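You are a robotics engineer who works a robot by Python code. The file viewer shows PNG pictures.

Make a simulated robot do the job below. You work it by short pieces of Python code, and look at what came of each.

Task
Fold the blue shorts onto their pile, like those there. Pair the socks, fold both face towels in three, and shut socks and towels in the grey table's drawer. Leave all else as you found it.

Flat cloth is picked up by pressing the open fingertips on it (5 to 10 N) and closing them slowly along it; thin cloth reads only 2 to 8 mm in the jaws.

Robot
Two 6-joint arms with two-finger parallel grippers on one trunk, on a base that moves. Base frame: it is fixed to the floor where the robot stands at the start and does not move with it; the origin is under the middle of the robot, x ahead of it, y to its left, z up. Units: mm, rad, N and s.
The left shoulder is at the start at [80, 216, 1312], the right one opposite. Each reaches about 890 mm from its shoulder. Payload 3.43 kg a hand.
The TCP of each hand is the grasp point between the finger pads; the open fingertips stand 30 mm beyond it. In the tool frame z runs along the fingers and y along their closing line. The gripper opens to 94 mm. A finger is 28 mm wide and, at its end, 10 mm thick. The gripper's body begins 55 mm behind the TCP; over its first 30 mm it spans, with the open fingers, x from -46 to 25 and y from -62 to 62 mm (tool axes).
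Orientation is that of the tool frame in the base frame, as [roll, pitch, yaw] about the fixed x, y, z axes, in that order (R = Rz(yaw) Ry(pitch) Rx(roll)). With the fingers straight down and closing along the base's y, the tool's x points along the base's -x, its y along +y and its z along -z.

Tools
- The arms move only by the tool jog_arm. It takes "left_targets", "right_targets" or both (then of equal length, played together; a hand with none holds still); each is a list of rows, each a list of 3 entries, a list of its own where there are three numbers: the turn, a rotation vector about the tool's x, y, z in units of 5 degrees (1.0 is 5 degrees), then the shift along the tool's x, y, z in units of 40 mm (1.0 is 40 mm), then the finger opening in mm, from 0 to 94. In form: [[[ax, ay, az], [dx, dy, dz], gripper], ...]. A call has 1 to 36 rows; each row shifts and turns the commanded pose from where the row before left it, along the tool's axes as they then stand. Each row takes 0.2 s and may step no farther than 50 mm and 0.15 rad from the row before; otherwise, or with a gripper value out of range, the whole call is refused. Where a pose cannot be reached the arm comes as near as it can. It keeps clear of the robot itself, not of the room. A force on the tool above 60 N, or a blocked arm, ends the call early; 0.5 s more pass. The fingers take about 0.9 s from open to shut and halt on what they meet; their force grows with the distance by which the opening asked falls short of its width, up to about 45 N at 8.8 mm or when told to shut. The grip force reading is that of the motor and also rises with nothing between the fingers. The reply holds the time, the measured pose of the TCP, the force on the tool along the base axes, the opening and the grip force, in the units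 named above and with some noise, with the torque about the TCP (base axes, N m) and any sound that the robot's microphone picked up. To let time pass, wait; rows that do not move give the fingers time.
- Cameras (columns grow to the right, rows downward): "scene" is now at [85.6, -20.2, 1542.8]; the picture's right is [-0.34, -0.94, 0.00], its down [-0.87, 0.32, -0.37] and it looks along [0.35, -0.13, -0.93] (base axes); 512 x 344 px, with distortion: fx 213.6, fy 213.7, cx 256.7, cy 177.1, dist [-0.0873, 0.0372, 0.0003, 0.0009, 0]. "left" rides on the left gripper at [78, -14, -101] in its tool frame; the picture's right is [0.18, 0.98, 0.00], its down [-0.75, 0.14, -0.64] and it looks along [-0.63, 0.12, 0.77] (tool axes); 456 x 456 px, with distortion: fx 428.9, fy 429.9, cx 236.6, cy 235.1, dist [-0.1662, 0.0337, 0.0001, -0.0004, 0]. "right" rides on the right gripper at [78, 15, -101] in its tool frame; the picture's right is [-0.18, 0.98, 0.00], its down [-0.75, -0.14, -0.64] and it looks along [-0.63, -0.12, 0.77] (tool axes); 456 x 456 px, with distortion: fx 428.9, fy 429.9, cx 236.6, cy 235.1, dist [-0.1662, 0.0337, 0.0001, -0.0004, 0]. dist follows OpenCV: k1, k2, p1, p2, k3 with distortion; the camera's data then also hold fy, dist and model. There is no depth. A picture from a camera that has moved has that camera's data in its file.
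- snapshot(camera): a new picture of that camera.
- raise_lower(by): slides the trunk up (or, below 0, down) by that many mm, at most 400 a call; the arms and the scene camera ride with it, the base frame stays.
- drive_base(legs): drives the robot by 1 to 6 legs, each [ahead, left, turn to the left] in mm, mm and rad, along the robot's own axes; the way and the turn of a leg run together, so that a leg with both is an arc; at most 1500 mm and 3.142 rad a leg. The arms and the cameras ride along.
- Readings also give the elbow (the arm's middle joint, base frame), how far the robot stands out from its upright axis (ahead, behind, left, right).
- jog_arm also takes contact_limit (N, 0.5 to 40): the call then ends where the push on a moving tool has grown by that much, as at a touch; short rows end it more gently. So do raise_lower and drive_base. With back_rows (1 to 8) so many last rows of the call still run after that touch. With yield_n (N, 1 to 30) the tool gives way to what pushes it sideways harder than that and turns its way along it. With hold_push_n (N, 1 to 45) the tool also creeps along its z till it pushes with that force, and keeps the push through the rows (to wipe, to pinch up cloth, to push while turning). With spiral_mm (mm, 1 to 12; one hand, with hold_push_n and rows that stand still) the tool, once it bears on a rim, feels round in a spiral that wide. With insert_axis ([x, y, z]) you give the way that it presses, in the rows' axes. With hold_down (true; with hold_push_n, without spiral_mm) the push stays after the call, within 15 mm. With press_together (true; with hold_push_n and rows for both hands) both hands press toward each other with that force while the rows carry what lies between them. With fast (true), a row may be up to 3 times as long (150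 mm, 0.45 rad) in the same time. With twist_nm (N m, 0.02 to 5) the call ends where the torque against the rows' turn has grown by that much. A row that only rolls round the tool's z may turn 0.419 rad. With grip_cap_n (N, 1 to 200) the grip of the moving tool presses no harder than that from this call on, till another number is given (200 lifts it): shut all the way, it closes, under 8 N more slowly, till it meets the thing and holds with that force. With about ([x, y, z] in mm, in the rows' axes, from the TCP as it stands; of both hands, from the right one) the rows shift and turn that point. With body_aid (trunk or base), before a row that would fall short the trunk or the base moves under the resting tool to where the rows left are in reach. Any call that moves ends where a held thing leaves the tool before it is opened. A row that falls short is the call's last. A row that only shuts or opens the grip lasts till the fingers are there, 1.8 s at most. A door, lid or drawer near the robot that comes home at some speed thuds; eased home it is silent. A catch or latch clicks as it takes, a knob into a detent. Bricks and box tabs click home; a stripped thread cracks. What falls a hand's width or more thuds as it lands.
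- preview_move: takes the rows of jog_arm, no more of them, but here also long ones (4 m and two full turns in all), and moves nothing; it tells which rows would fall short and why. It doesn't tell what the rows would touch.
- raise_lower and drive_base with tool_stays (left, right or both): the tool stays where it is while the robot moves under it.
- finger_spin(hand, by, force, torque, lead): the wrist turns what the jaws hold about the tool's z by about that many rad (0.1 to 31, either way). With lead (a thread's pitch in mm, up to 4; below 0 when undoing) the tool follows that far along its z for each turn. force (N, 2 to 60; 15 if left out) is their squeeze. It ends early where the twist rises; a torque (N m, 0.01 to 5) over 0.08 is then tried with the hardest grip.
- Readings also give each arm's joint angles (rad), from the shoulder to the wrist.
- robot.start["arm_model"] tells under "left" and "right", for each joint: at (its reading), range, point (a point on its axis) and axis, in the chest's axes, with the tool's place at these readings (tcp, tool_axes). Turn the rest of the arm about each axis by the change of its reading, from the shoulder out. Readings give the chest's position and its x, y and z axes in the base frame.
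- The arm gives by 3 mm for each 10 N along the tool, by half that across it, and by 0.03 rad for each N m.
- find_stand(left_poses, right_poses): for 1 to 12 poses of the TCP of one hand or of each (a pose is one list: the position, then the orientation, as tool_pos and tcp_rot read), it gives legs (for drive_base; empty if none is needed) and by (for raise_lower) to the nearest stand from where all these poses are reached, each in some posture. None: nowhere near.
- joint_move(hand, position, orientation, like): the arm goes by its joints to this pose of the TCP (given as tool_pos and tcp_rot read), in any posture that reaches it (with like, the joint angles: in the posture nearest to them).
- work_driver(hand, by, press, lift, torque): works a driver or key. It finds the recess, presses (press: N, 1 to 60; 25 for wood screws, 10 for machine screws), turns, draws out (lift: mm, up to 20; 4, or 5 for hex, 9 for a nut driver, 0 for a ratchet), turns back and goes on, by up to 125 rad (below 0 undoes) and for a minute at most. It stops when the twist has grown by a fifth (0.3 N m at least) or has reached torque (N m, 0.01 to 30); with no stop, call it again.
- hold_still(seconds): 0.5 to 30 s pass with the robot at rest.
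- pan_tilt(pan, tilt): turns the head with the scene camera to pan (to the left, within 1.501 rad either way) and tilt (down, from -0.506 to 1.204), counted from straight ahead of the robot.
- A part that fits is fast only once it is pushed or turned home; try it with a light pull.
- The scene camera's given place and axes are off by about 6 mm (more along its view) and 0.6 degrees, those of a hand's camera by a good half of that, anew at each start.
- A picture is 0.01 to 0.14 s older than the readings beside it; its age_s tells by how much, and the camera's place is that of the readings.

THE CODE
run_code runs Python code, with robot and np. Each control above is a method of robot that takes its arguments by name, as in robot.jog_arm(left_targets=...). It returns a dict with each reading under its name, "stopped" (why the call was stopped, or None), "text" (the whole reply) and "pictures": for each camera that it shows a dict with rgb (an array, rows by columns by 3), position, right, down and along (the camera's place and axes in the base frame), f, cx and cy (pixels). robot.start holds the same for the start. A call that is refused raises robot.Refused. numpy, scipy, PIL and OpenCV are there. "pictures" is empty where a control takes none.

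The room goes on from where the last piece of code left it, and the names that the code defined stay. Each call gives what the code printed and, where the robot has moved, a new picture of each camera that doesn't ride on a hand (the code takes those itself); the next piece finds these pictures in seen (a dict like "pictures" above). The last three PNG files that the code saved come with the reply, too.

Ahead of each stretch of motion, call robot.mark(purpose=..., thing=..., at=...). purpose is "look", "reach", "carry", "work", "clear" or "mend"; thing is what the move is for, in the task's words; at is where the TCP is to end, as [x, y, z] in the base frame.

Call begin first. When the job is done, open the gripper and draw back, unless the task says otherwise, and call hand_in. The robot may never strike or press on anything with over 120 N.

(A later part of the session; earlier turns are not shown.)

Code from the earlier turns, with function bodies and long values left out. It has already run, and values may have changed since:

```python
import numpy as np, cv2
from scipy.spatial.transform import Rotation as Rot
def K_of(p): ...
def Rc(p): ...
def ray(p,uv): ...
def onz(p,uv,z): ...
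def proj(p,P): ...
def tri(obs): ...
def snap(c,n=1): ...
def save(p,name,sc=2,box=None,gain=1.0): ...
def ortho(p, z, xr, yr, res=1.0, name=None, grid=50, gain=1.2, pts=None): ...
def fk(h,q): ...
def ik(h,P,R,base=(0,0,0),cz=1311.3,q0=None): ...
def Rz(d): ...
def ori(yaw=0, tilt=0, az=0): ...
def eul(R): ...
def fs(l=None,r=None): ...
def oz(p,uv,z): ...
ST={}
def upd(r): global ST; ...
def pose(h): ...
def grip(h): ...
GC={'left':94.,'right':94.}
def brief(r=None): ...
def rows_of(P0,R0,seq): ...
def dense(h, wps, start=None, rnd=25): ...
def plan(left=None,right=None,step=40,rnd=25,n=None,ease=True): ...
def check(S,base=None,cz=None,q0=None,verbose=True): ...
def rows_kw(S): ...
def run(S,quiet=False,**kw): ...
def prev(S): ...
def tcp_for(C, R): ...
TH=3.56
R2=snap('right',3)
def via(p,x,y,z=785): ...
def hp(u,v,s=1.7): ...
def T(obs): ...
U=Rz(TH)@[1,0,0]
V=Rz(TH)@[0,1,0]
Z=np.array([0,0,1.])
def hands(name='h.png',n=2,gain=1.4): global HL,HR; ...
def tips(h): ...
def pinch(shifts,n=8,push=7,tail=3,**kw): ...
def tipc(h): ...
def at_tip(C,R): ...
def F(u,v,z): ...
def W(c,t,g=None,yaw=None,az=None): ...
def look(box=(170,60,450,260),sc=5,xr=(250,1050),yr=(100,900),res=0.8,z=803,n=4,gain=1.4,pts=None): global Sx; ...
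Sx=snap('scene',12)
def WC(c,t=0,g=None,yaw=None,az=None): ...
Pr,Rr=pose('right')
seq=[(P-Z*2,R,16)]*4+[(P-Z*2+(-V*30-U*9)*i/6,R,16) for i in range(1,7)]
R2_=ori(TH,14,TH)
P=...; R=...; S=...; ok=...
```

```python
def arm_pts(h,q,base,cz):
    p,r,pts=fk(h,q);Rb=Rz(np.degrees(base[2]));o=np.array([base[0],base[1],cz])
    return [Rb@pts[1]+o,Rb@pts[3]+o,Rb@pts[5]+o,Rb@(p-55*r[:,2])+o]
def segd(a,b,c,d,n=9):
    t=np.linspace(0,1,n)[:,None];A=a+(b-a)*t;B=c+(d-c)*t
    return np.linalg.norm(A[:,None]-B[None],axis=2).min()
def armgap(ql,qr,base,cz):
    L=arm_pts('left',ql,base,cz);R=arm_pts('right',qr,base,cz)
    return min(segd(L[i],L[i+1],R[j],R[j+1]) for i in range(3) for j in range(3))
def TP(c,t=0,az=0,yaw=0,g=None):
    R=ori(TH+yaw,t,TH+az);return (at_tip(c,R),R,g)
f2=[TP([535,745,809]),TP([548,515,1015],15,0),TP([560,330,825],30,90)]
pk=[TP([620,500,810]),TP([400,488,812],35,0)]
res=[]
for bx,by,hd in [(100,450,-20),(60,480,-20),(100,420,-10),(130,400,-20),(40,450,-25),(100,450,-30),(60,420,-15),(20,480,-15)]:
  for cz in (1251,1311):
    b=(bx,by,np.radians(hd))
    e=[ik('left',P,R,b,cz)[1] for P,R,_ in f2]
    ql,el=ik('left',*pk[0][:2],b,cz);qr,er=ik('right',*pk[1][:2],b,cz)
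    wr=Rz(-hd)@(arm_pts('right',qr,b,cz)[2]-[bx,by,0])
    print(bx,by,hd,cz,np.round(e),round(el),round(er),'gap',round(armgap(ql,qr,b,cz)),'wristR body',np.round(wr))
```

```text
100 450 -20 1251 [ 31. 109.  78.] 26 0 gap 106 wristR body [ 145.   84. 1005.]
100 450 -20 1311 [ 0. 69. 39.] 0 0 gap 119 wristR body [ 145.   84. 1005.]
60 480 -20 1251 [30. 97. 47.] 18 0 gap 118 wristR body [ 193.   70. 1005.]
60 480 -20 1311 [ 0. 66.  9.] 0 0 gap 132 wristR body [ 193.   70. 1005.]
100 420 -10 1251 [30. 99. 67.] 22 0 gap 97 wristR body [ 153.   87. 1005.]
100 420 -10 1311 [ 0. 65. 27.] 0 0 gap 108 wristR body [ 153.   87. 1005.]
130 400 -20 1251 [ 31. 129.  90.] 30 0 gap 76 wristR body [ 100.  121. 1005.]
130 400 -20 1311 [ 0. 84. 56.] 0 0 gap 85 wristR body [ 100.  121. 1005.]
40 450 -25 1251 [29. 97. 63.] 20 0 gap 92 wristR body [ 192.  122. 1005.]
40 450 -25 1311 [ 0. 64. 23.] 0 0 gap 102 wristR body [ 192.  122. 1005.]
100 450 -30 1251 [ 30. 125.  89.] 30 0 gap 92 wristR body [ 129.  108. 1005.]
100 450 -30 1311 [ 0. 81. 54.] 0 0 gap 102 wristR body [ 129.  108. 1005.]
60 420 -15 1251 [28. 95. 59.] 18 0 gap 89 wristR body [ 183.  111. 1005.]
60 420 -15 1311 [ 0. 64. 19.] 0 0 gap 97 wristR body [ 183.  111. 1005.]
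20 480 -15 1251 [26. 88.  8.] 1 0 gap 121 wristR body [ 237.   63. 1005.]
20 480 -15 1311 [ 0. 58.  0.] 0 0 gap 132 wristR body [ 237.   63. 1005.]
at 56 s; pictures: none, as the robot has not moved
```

```python
def spx(u,v,box=(170,60),sc=5): return (box[0]+(u+.5)/sc-.5,box[1]+(v+.5)/sc-.5)
print('feet',oz(Sx,[spx(290,865),spx(260,920),spx(398,825)],0).tolist())
Sq=robot.start['pictures']['scene']
b=(20,480,np.radians(-15))
for cz in (1311,1351,1391):
    print(cz,'ends',[round(ik('left',*w[:2],b,cz)[1]) for w in (f2[0],f2[2],TP([560,320,815],40,90),pk[0])],round(ik('right',*pk[1][:2],b,cz)[1]))
    for t,az in ((20,0),(30,0),(40,0),(30,45),(40,45),(45,90)):
        print('   ',t,az,round(ik('left',*TP([548,515,1015],t,az)[:2],b,cz)[1]),end=';')
    print()
save(Sx,'s.png',5,(100,20,300,260),gain=1.4)
```

```text
feet [[200.0, 816.0, 0.0], [117.0, 798.0, 0.0], [339.0, 732.0, 0.0]]
1311 ends [0, 0, 27, 0] 0
    20 0 45;    30 0 16;    40 0 0;    30 45 53;    40 45 34;    45 90 110;
1351 ends [0, 8, 40, 0] 0
    20 0 24;    30 0 0;    40 0 0;    30 45 36;    40 45 19;    45 90 98;
1391 ends [0, 21, 54, 0] 0
    20 0 4;    30 0 0;    40 0 0;    30 45 19;    40 45 4;    45 90 83;
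at 56 s; pictures: s.png
```

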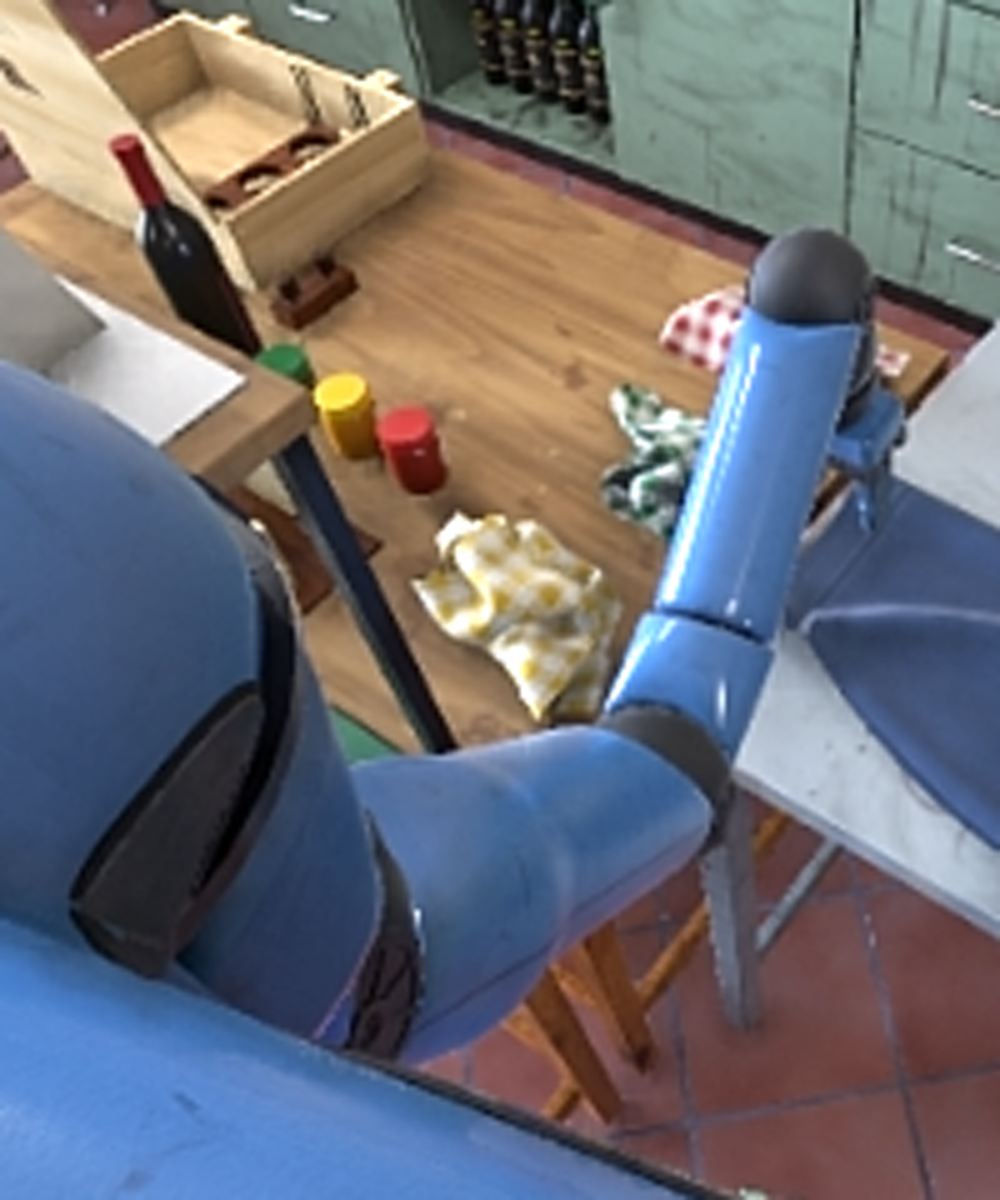

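```python
def RX(d): return Rot.from_rotvec(U*np.radians(d)).as_matrix()
def TQ(c,t,roll,g=None):
    R=RX(roll)@ori(TH,t,TH);return (at_tip(c,R),R,g)
print(TQ([0,0,0],0,30)[1][:,2])
for bx,by,hd,cz in [(20,440,-10,1340),(60,440,-15,1340),(-20,440,-10,1311),(100,440,-15,1370),(20,440,0,1340),(60,440,-5,1340)]:
    b=(bx,by,np.radians(hd));print(bx,by,hd,cz)
    for t in (15,25,35):
        print('  fold t',t,[round(ik('left',*w[:2],b,cz)[1]) for w in (TQ([535,745,809],t,0),TQ([548,515,1015],t,0),TQ([555,400,900],t,15),TQ([560,320,820],t,25),TQ([560,320,820],t,35))])
    for tl,tr in ((0,35),(0,45),(0,55)):
        ql,el=ik('left',*TP([620,500,810],tl)[:2],b,cz);qr,er=ik('right',*TP([400,488,815],tr)[:2],b,cz)
        print('  pick',tl,tr,round(el),round(er),'gap',round(armgap(ql,qr,b,cz)),np.round(Rz(-hd)@(arm_pts('right',qr,b,cz)[2]-[bx,by,0])))
```

```text
[-0.03104688  0.49903516 -0.8660254 ]
20 440 -10 1340
  fold t 15 [0, 42, 0, 0, 0]
  fold t 25 [0, 13, 0, 0, 0]
  fold t 35 [0, 0, 0, 0, 0]
  pick 0 35 0 0 gap 119 [ 235.   82. 1008.]
  pick 0 45 0 0 gap 140 [204.  74. 981.]
  pick 0 55 0 0 gap 165 [179.  68. 950.]
60 440 -15 1340
  fold t 15 [0, 49, 8, 0, 0]
  fold t 25 [0, 20, 0, 0, 0]
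  fold t 35 [0, 0, 0, 0, 0]
  pick 0 35 0 0 gap 116 [ 188.   91. 1008.]
  pick 0 45 0 0 gap 132 [158.  81. 981.]
  pick 0 55 0 0 gap 152 [134.  73. 950.]
-20 440 -10 1311
  fold t 15 [0, 48, 0, 0, 0]
  fold t 25 [0, 20, 0, 0, 0]
  fold t 35 [0, 0, 0, 0, 0]
  pick 0 35 0 0 gap 112 [ 274.   89. 1008.]
  pick 0 45 0 0 gap 133 [244.  81. 981.]
  pick 0 55 0 0 gap 158 [218.  75. 950.]
100 440 -15 1370
  fold t 15 [0, 35, 1, 0, 0]
  fold t 25 [0, 7, 0, 0, 0]
  fold t 35 [0, 0, 0, 0, 0]
  pick 0 35 0 0 gap 129 [ 150.   81. 1008.]
  pick 0 45 0 0 gap 147 [120.  71. 981.]
  pick 0 55 0 0 gap 169 [ 95.  63. 950.]
20 440 0 1340
  fold t 15 [0, 34, 0, 0, 15]
  fold t 25 [0, 6, 0, 0, 1]
  fold t 35 [0, 0, 0, 0, 0]
  pick 0 35 0 0 gap 130 [ 246.   40. 1008.]
  pick 0 45 0 0 gap 156 [214.  38. 981.]
  pick 0 55 0 0 gap 184 [188.  36. 950.]
60 440 -5 1340
  fold t 15 [0, 45, 0, 0, 0]
  fold t 25 [0, 17, 0, 0, 0]
  fold t 35 [0, 0, 0, 0, 0]
  pick 0 35 0 0 gap 126 [ 201.   57. 1008.]
  pick 0 45 0 0 gap 144 [170.  53. 981.]
  pick 0 55 0 0 gap 166 [144.  49. 950.]
at 56 s; pictures: none, as the robot has not moved
```

```python
b=(10,440,0.059);cz=1371
print([round(ik('left',*w[:2],b,cz)[1]) for w in (TQ([535,745,809],15,0),TQ([548,515,1015],20,0),TQ([555,400,900],15,15),TQ([560,320,820],15,20),TQ([560,320,820],15,30),TP([620,500,810],0))])
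robot.mark(purpose='reach',thing='blue shorts',at=[535,745,860])
r=upd(robot.raise_lower(by=120))
def drive_to(x,y,hd,**kw):
    bx,by,bh=ST['robot x, y, heading'];d=Rz(-np.degrees(bh))@[x-bx,y-by,0];a=np.radians(hd)-bh
    if abs(a)>1e-3:
        M=np.array([[np.sin(a),-(1-np.cos(a))],[1-np.cos(a),np.sin(a)]])/a;d[:2]=np.linalg.solve(M,d[:2])
    r=upd(robot.drive_base(legs=[[float(d[0]),float(d[1]),float(a)]],**kw));brief(r);return r
r=drive_to(10,438,TH)
OP=48
S=plan(left=[WC([528,747,832],15,OP)])
ok,_=check(S)
if ok: run(S);hands(gain=1.6)
```

```text
[0, 0, 0, 3, 26, 0]
t=59.5 stop=None base=[14.5, 439.4, 0.063] cz=1371.8
 left: [617.3, 828.6, 1012.8] z=[ 0.26  0.02 -0.97] F=[-2.7, 0.5, -0.4] w=49.4 g=0.0 elb=[288.0, 730.1, 1084.0]
 right: [446.8, 297.4, 1028.9] z=[ 0.47  0.03 -0.88] F=[0.2, 1.3, 0.2] w=40.3 g=0.2 elb=[113.0, 230.0, 1008.0]
left n 6 maxerr 0.0 @ 4 low elbow [ 171.  679. 1020.] maxdq 0.08 qend [ 0.14  0.15  0.    1.67  0.04 -1.56 -0.14]
t=61.6 stop=None base=[4.0, 439.7, 0.053] cz=1371.8
 left: [535.2, 748.4, 863.8] z=[ 0.26  0.02 -0.97] F=[-2.2, 1.5, -0.5] w=49.4 g=0.1 elb=[172.0, 678.0, 1021.0]
 right: [449.2, 299.5, 1028.4] z=[ 0.47  0.02 -0.88] F=[0.8, 2.0, -0.4] w=40.3 g=0.2 elb=[113.9, 230.0, 1008.0] left joints allow a turn about the tool's z of: [2.793, -3.142]
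at 62 s; pictures: scene, h.png
```

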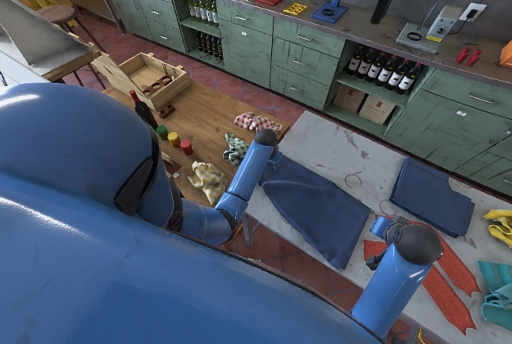

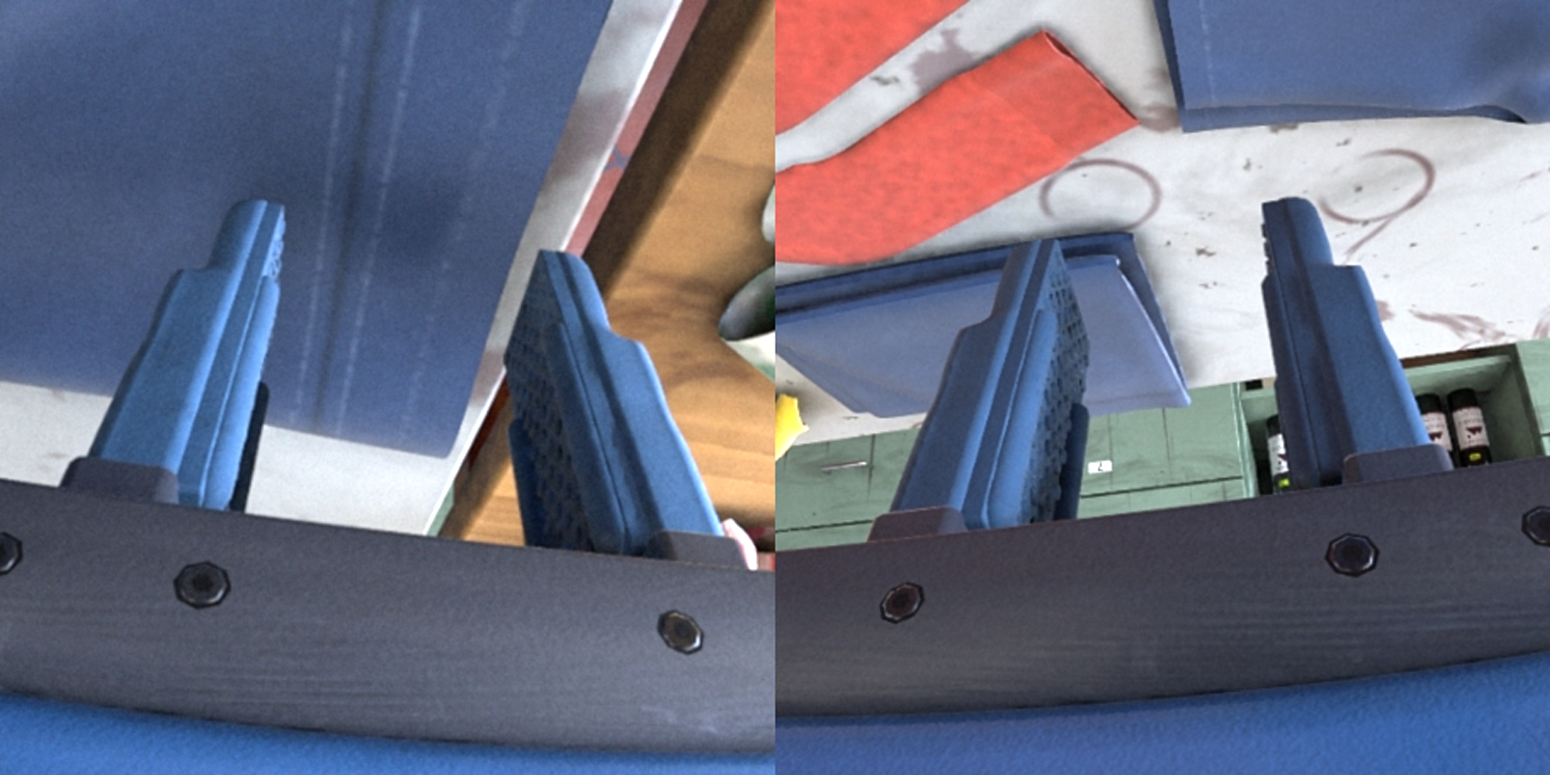

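```python
print(ST['chest position'],ST['chest axes'])
def basepose():
    c=ST['chest position'];a=ST['chest axes'][0];return (c[0],c[1],float(np.arctan2(a[1],a[0])))
_check=check
def check(S,**k): return _check(S,base=basepose(),**k)
print('waist edge',oz(HL,[hp(610,0),hp(545,170),hp(497,300),hp(450,458),hp(0,380)],808).tolist())
print('hem',oz(HR,[hp(1184-775,131),hp(1155-775,0)],803).tolist())
print('pile base',oz(HR,[hp(1133-775,235),hp(777-775,288)],805).tolist(),'top',oz(HR,[hp(1118-775,260),hp(1191-775,404),hp(880-775,418)],823).tolist())
RP=HR
T([(R2,hp(1210-775,250)),(HR,hp(1191-775,404))]);T([(R2,hp(875-775,314)),(HR,hp(880-775,418))])
print(np.round(tips('left')))
look(box=None,xr=(300,1050),yr=(-100,850))
```

```text
[10.6, 437.8, 1371.8] [[0.9982, 0.0605, -0.0002], [-0.0605, 0.9982, 0.0], [0.0002, 0.0, 1.0]]
waist edge [[486.0, 774.0, 808.0], [526.0, 777.0, 808.0], [569.0, 781.0, 808.0], [650.0, 792.0, 808.0], [650.0, 636.0, 808.0]]
hem [[632.0, 303.0, 803.0], [546.0, 299.0, 803.0]]
pile base [[718.0, 262.0, 805.0], [714.0, 11.0, 805.0]] top [[717.0, 251.0, 823.0], [971.0, 275.0, 823.0], [915.0, -10.0, 823.0]]
[995.3 274.6 813.2] [0.4 0.4]
[1033.7   -3.9  782.6] [61.8 61.8]
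[[531. 723. 831.]
 [558. 725. 838.]
 [528. 773. 831.]
 [555. 775. 838.]]
at 62 s; pictures: o.png
```

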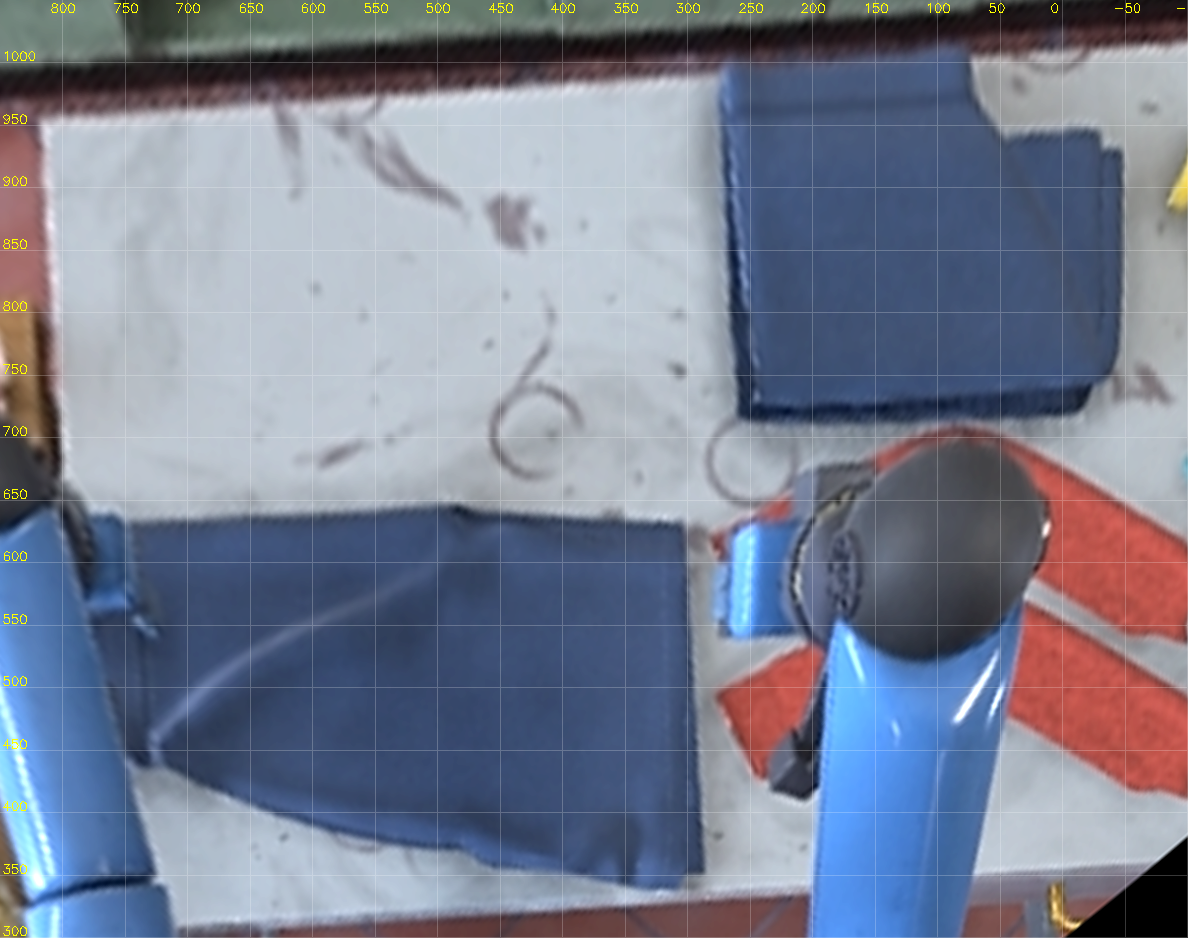

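```python
def press(offs,push=7,n=5):
    # offs: hand -> shift to just above touch; then creep in
    S=plan(**{h:[(pose(h)[0]+np.array(o,float),None,None)] for h,o in offs.items()},step=18,ease=False)
    run(S,quiet=True,)
    return run({h:[(pose(h)[0]-Z*1.5,pose(h)[1],GC[h])]*n for h in offs},hold_push_n=push,quiet=True)
robot.mark(purpose='reach',thing='blue shorts',at=[535,728,840])
r=press({'left':[0,-4,-20]},push=8);brief(r);print(np.round(tips('left'),1))
r=pinch({'left':-V*16},push=8)
hands(gain=1.6);look(box=(200,100,400,290),sc=6,xr=(300,750),yr=(200,850))
```

```text
t=63.9 stop=None base=[4.0, 439.7, 0.053] cz=1371.9
 left: [535.9, 744.4, 837.4] z=[ 0.26  0.01 -0.97] F=[-1.0, 1.3, 5.7] w=47.4 g=0.0 elb=[170.0, 677.0, 1020.0]
 right: [448.8, 299.4, 1028.6] z=[ 0.47  0.02 -0.88] F=[0.8, 2.0, -0.4] w=40.3 g=0.1 elb=[113.9, 230.0, 1008.0] left joints allow a turn about the tool's z of: [2.793, -3.142]
[[531.8 720.3 804.9]
 [558.8 722.1 812.2]
 [528.7 767.6 804.7]
 [555.7 769.4 812. ]]
t=66.4 stop=None base=[4.0, 439.7, 0.053] cz=1371.8
 left: [538.5, 729.2, 837.4] z=[ 0.26  0.02 -0.97] F=[-0.6, 3.4, 6.6] w=10.4 g=43.7 elb=[170.0, 673.0, 1020.0]
 right: [448.5, 299.4, 1028.7] z=[ 0.47  0.02 -0.88] F=[0.6, 2.2, -0.3] w=40.3 g=0.1 elb=[113.9, 230.0, 1008.0] left joints allow a turn about the tool's z of: [2.793, -2.967]
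at 66 s; pictures: scene, h.png, s.png, o.png
```

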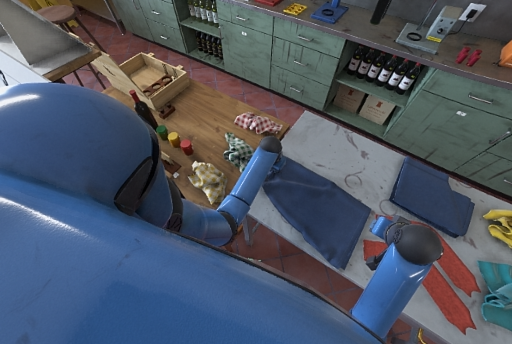

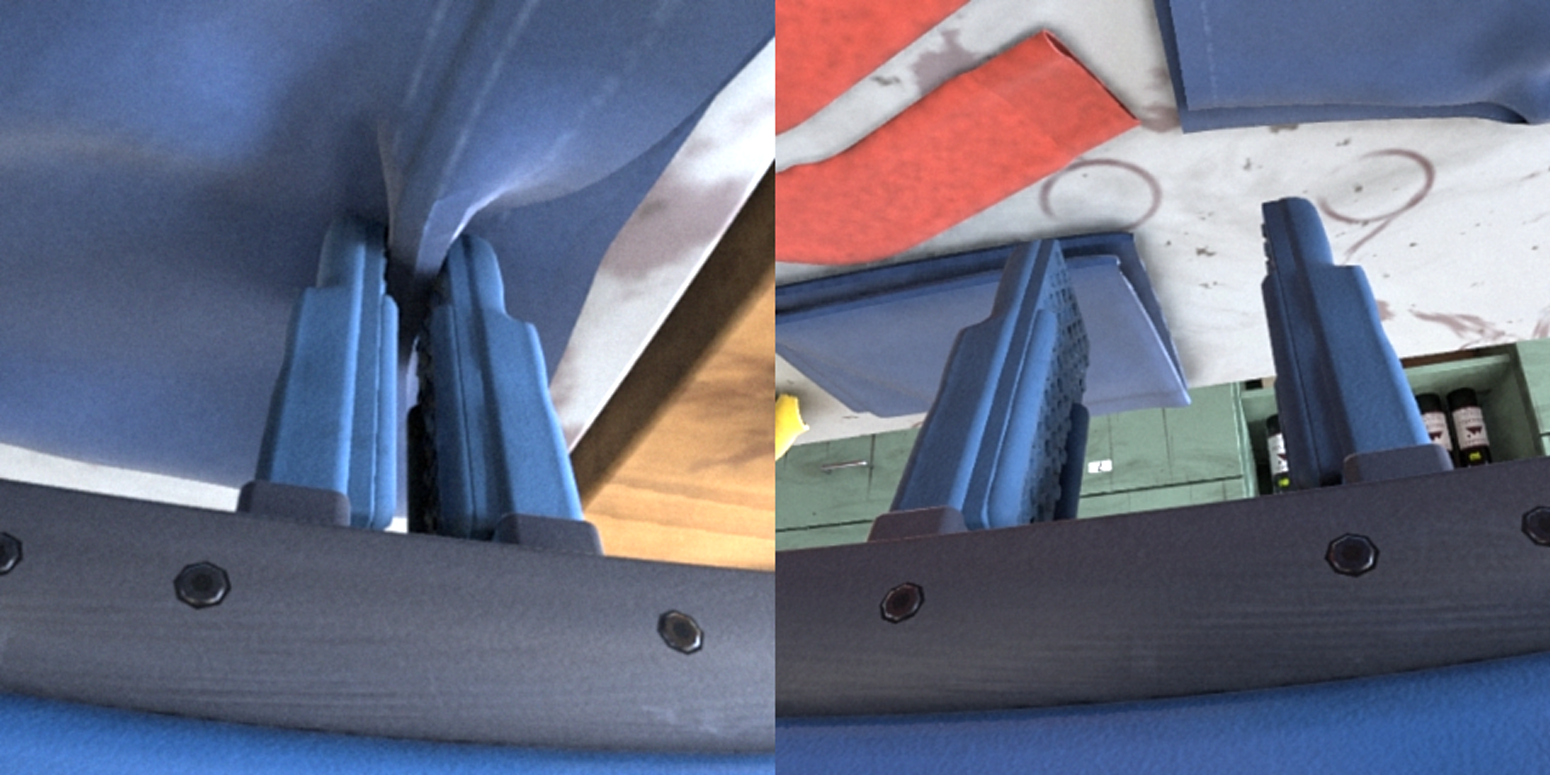

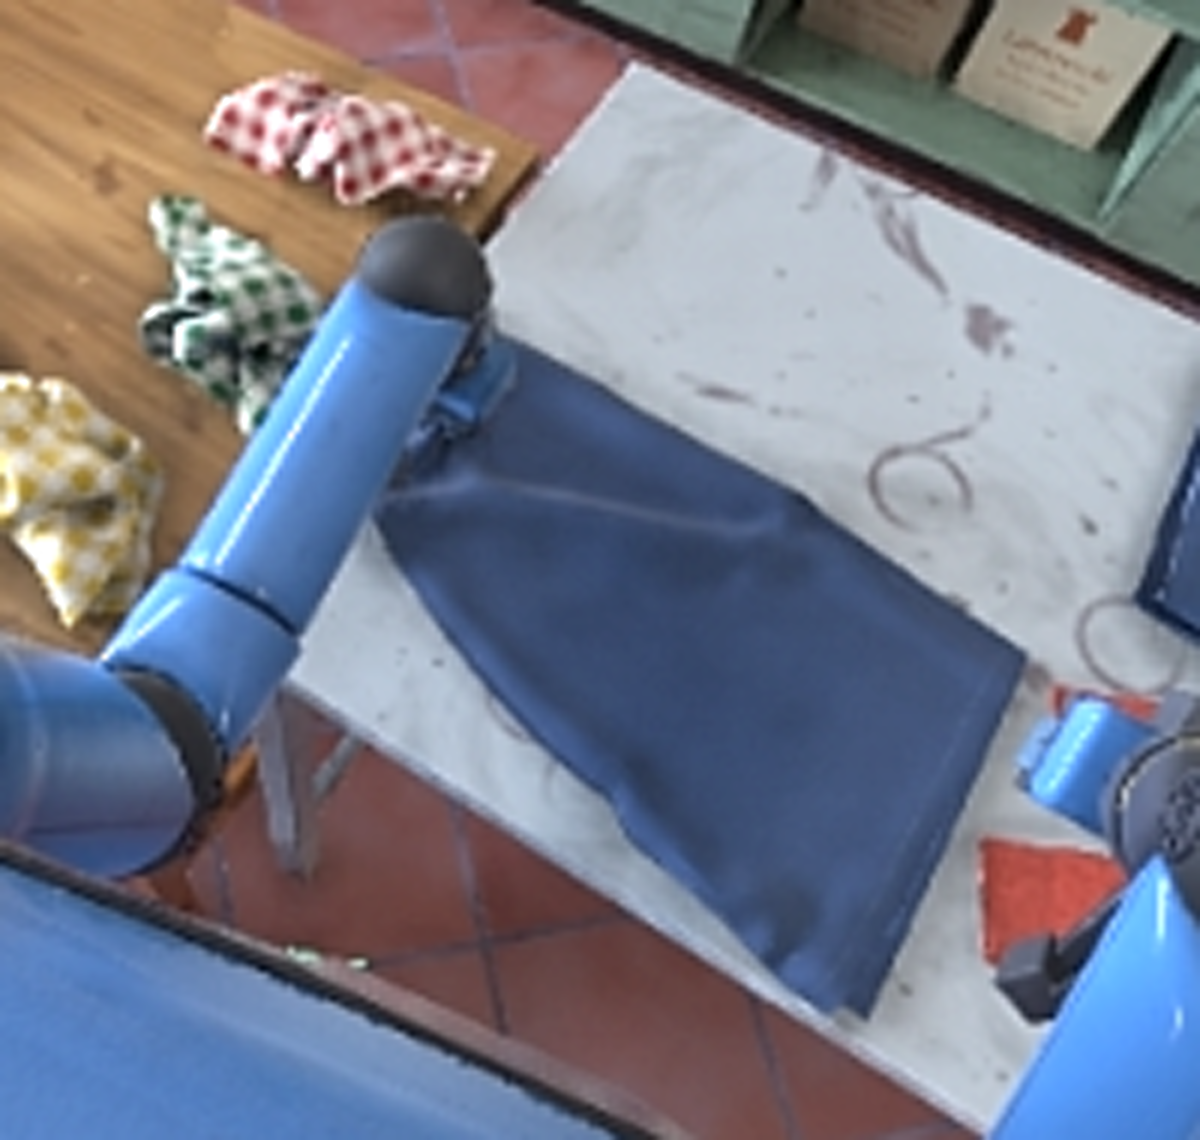

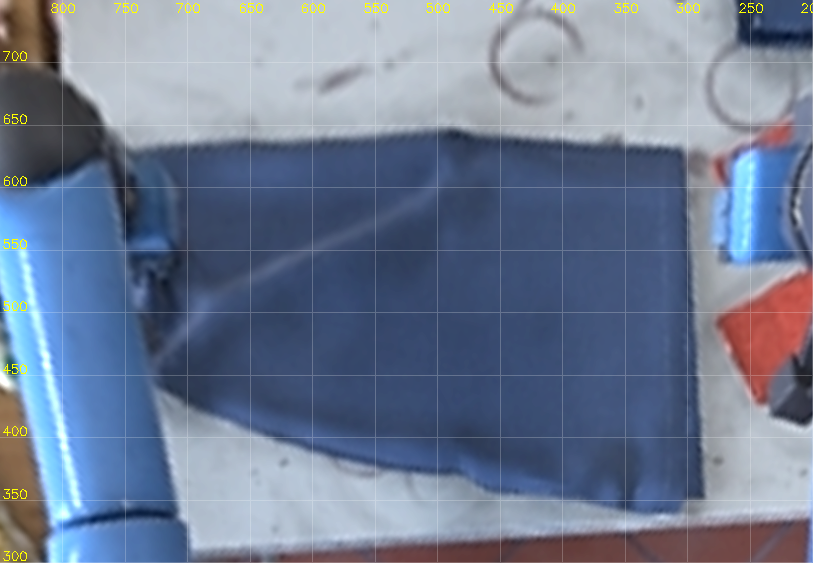

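```python
G0=tipc('left');print(G0)
def G(dv,h): return np.array([G0[0],G0[1],806])+V*dv+Z*h
robot.mark(purpose='work',thing='blue shorts',at=at_tip(G(-55,75),pose('left')[1]).tolist())
S=plan(left=[TQ(G(-12,25),15,0),TQ(G(-60,80),16,0)],right=[TP([450,150,990],30,0,0,40)],step=35)
ok,_=check(S)
if ok: run(S);hands(gain=1.6);look(box=(200,100,400,290),sc=6,xr=(300,750),yr=(200,850))
```

```text
[546.33667325 729.77052338 808.44726169]
left n 6 maxerr 0.0 @ 2 low elbow [ 170.  672. 1020.] maxdq 0.05 qend [-0.04  0.18  0.    1.79 -0.01 -1.69  0.04]
right n 6 maxerr 0.0 @ 5 low elbow [ 106.  228. 1008.] maxdq 0.12 qend [ 0.41 -0.14  0.    2.45  0.21 -1.81 -0.31]
t=68.6 stop=None base=[4.0, 439.7, 0.053] cz=1371.8
 left: [541.9, 668.7, 911.8] z=[ 0.27  0.01 -0.96] F=[0.3, 0.5, 0.1] w=10.2 g=42.8 elb=[180.0, 660.0, 1022.0]
 right: [436.0, 148.8, 1015.8] z=[ 0.5   0.03 -0.87] F=[0.5, 1.3, 1.1] w=40.3 g=0.0 elb=[90.0, 232.0, 1008.0] left joints allow a turn about the tool's z of: [2.967, -2.967] right joints allow a turn about the tool's z of: [3.316, -2.618]
at 69 s; pictures: scene, h.png, s.png, o.png
```

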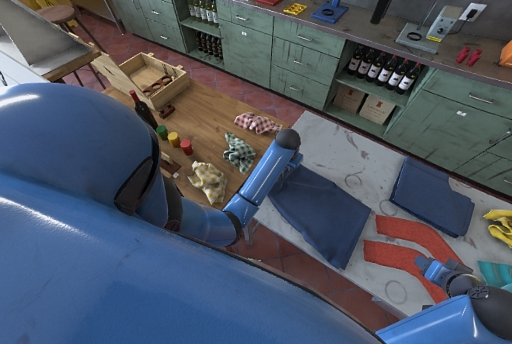

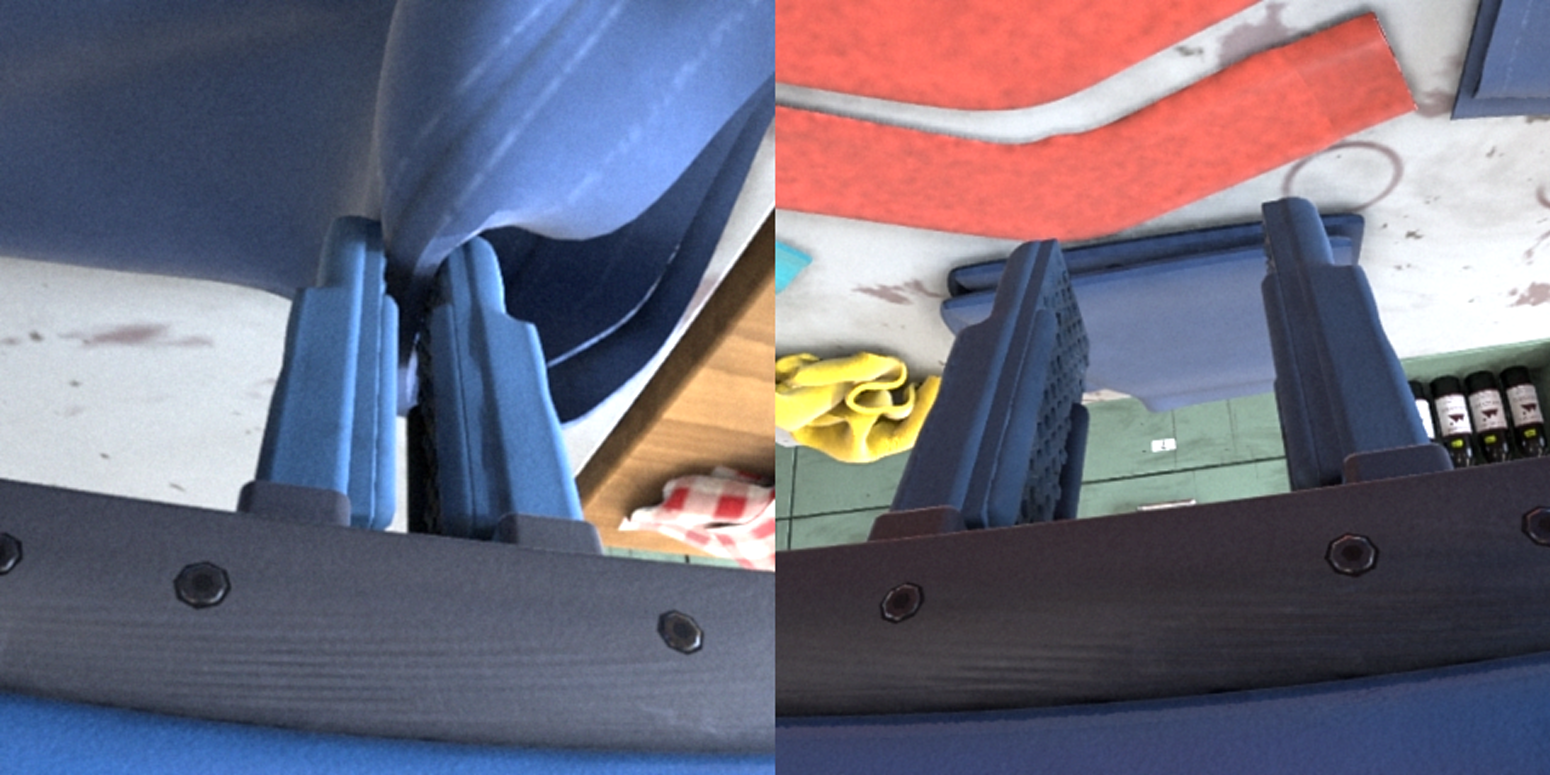

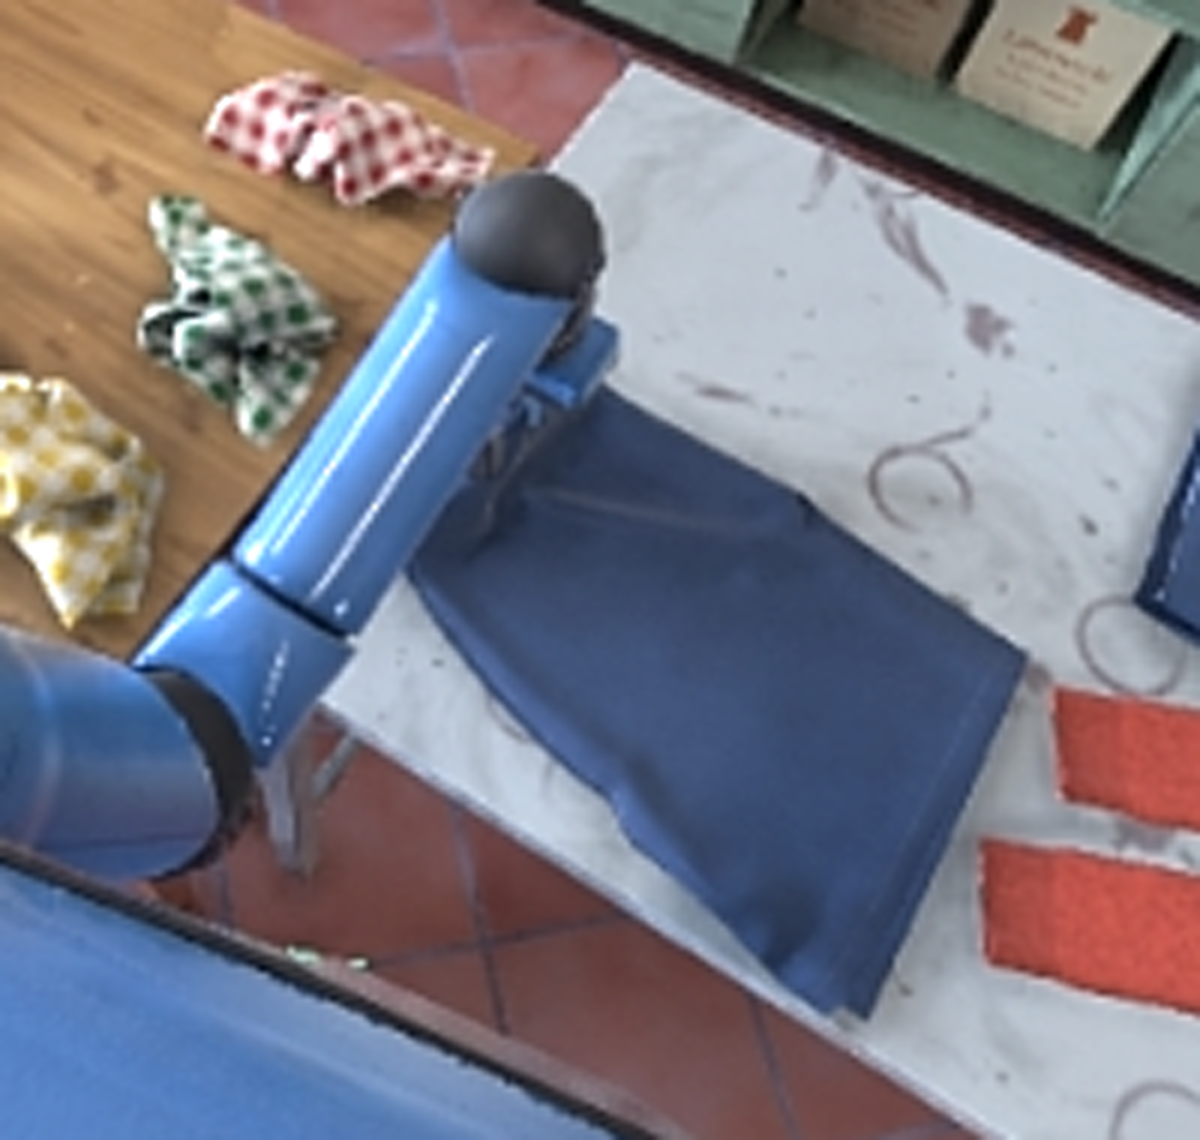

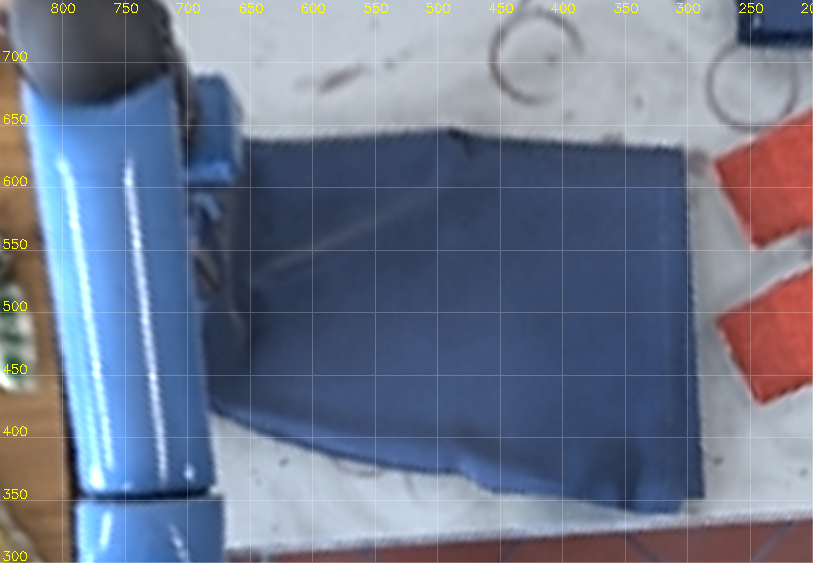

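```python
robot.mark(purpose='mend',thing='blue shorts',at=at_tip(G(0,22),pose('left')[1]).tolist())
S=plan(left=[TQ(G(-8,28),10,0,0),TQ(G(0,12),6,-1.2,0)],step=30)
S['left']+=[TQ(G(2,13+3*i),5,-1.2,g) for i,g in enumerate((25,50,74,74))]
ok,_=check(S)
if ok: run(S);hands(gain=1.6)
print(np.round(tips('left')))
```

```text
left n 8 maxerr 0.0 @ 2 low elbow [ 181.  663. 1023.] maxdq 0.1 qend [ 0.11  0.28  0.    1.49  0.03 -1.69 -0.1 ]
t=70.7 stop=None base=[4.0, 439.7, 0.053] cz=1371.8
 left: [544.0, 732.2, 857.6] z=[ 0.09 -0.01 -1.  ] F=[-0.1, 1.0, 0.3] w=73.4 g=0.1 elb=[211.0, 681.1, 1034.0]
 right: [436.0, 148.7, 1015.3] z=[ 0.5   0.03 -0.87] F=[0.7, 0.9, 0.9] w=40.3 g=0.0 elb=[90.0, 232.0, 1008.0] left joints allow a turn about the tool's z of: [2.793, -2.967]
[[535. 694. 827.]
 [563. 696. 830.]
 [531. 768. 826.]
 [558. 769. 828.]]
at 71 s; pictures: scene, h.png
```

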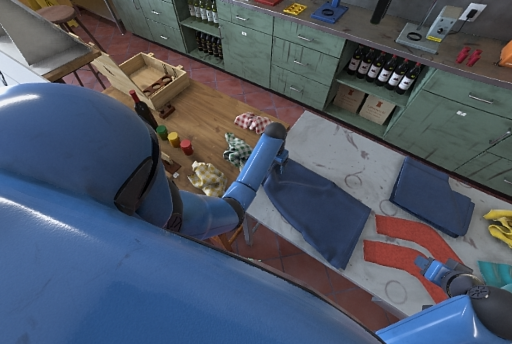

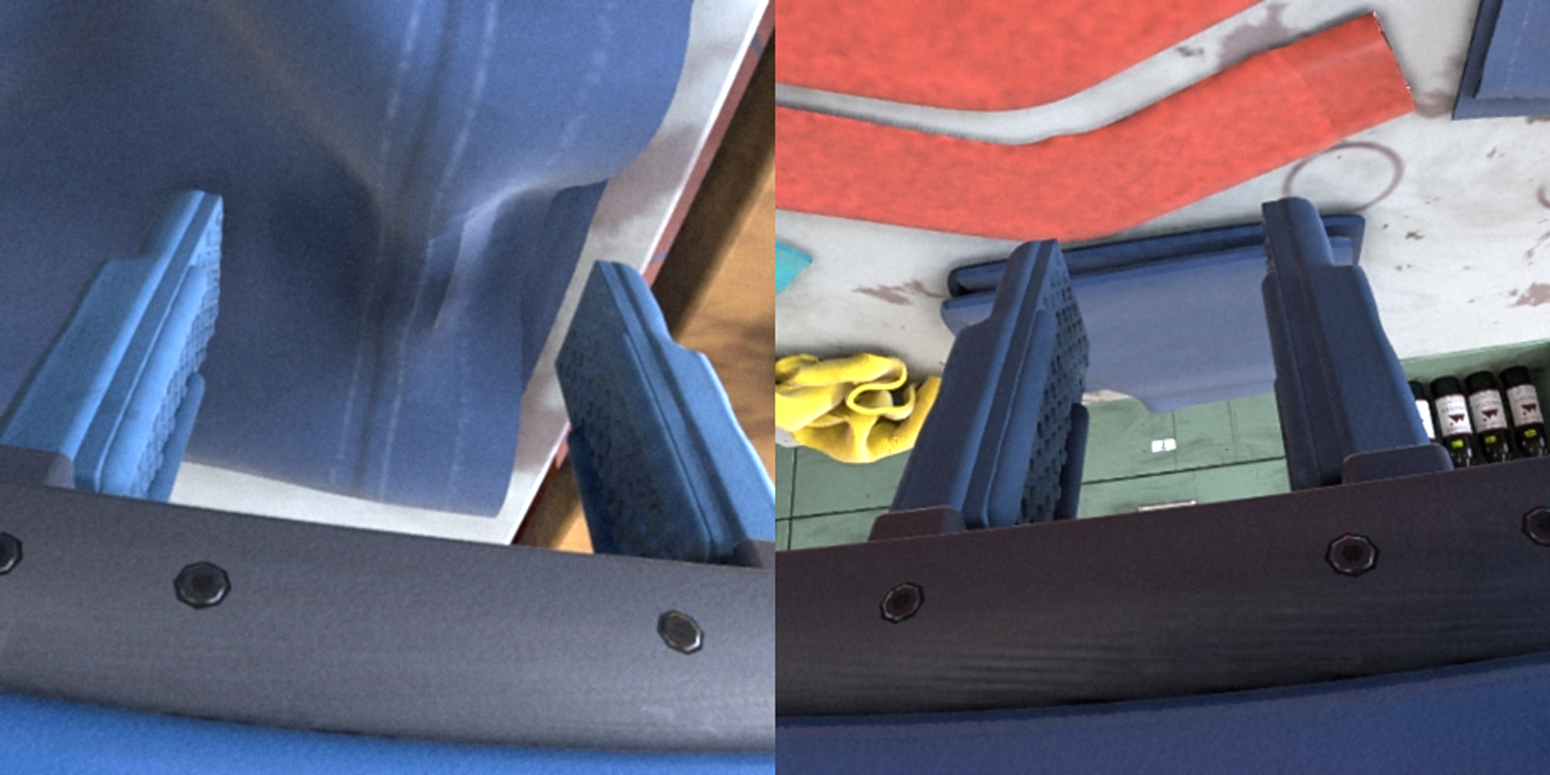

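```python
print('low edge',oz(HL,[hp(605,183),hp(580,260),hp(550,335),hp(522,400)],804).tolist())
print('upper edge',oz(HL,[hp(552,200),hp(533,260),hp(522,320)],806).tolist())
print('table edge',oz(HL,[hp(700,165),hp(650,262),hp(520,530)],801).tolist())
save(HL,'a.png',5,(230,40,430,260),gain=2.0)
```

```text
low edge [[524.0, 773.0, 804.0], [545.0, 775.0, 804.0], [569.0, 777.0, 804.0], [593.0, 778.0, 804.0]]
upper edge [[531.0, 762.0, 806.0], [547.0, 764.0, 806.0], [565.0, 768.0, 806.0]]
table edge [[515.0, 793.0, 801.0], [542.0, 793.0, 801.0], [657.0, 802.0, 801.0]]
at 71 s; pictures: a.png
```

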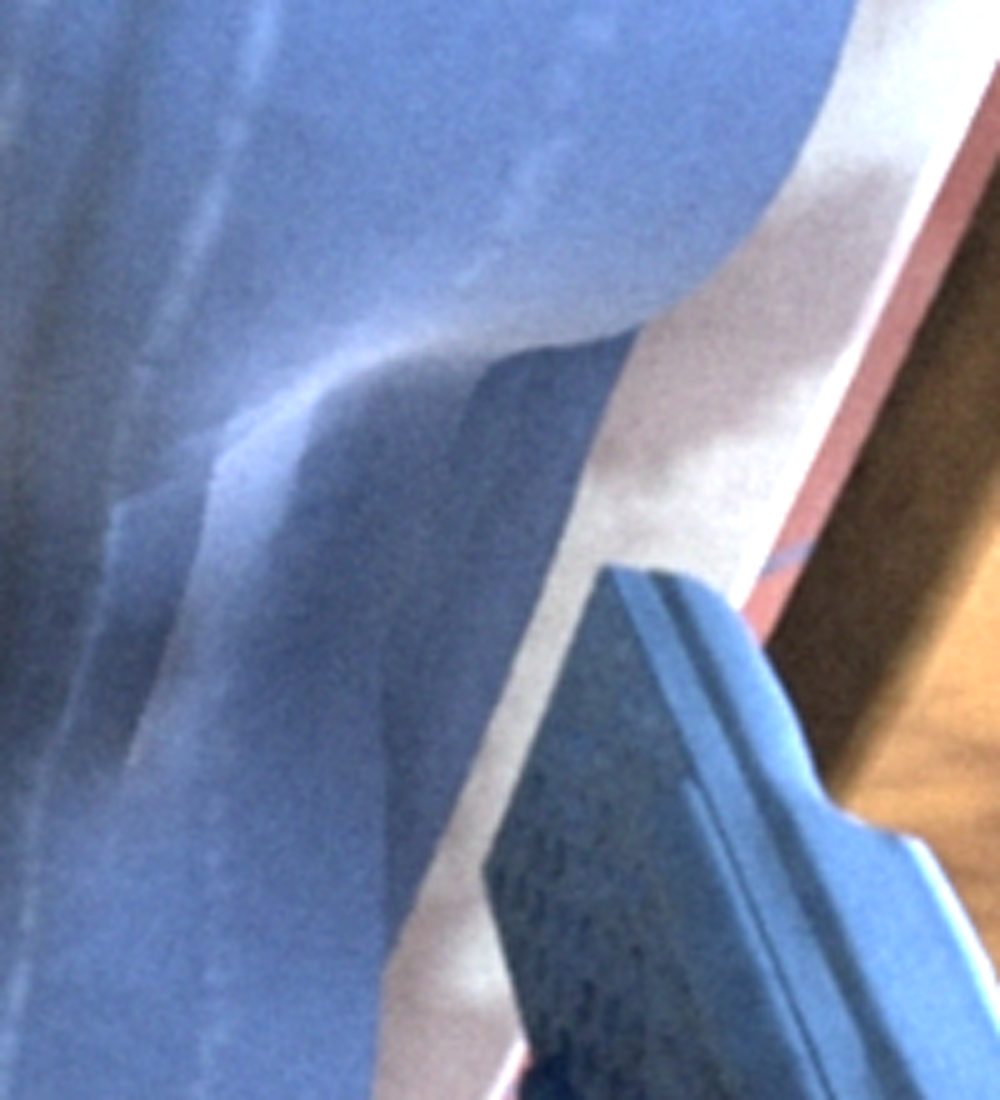

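```python
robot.mark(purpose='mend',thing='blue shorts',at=[545,705,835])
r=press({'left':[-2,-1,-17]},push=11);brief(r);print(np.round(tips('left'),1))
r=pinch({'left':-V*26},push=11,n=10)
hands(gain=1.6)
```

```text
t=72.6 stop=None base=[4.0, 439.7, 0.053] cz=1371.9
 left: [541.8, 731.0, 834.0] z=[ 0.09 -0.02 -1.  ] F=[-2.9, 1.9, 9.9] w=73.4 g=0.1 elb=[209.0, 681.0, 1033.0]
 right: [435.1, 148.5, 1015.7] z=[ 0.5   0.03 -0.87] F=[0.6, 0.9, 0.8] w=40.3 g=0.0 elb=[90.0, 232.0, 1008.0] left joints allow a turn about the tool's z of: [2.793, -2.967]
[[532.8 692.9 803.8]
 [560.6 694.7 806.3]
 [528.4 766.2 802. ]
 [556.2 767.9 804.5]]
t=75.4 stop=None base=[4.0, 439.7, 0.053] cz=1371.8
 left: [544.9, 706.0, 834.8] z=[ 0.09 -0.01 -1.  ] F=[-1.3, 4.7, 10.7] w=8.8 g=40.1 elb=[209.0, 673.0, 1033.0]
 right: [435.1, 148.7, 1015.7] z=[ 0.5   0.03 -0.87] F=[0.7, 1.0, 0.8] w=40.3 g=0.1 elb=[90.0, 232.0, 1008.0] left joints allow a turn about the tool's z of: [2.967, -2.967]
at 75 s; pictures: scene, h.png
```

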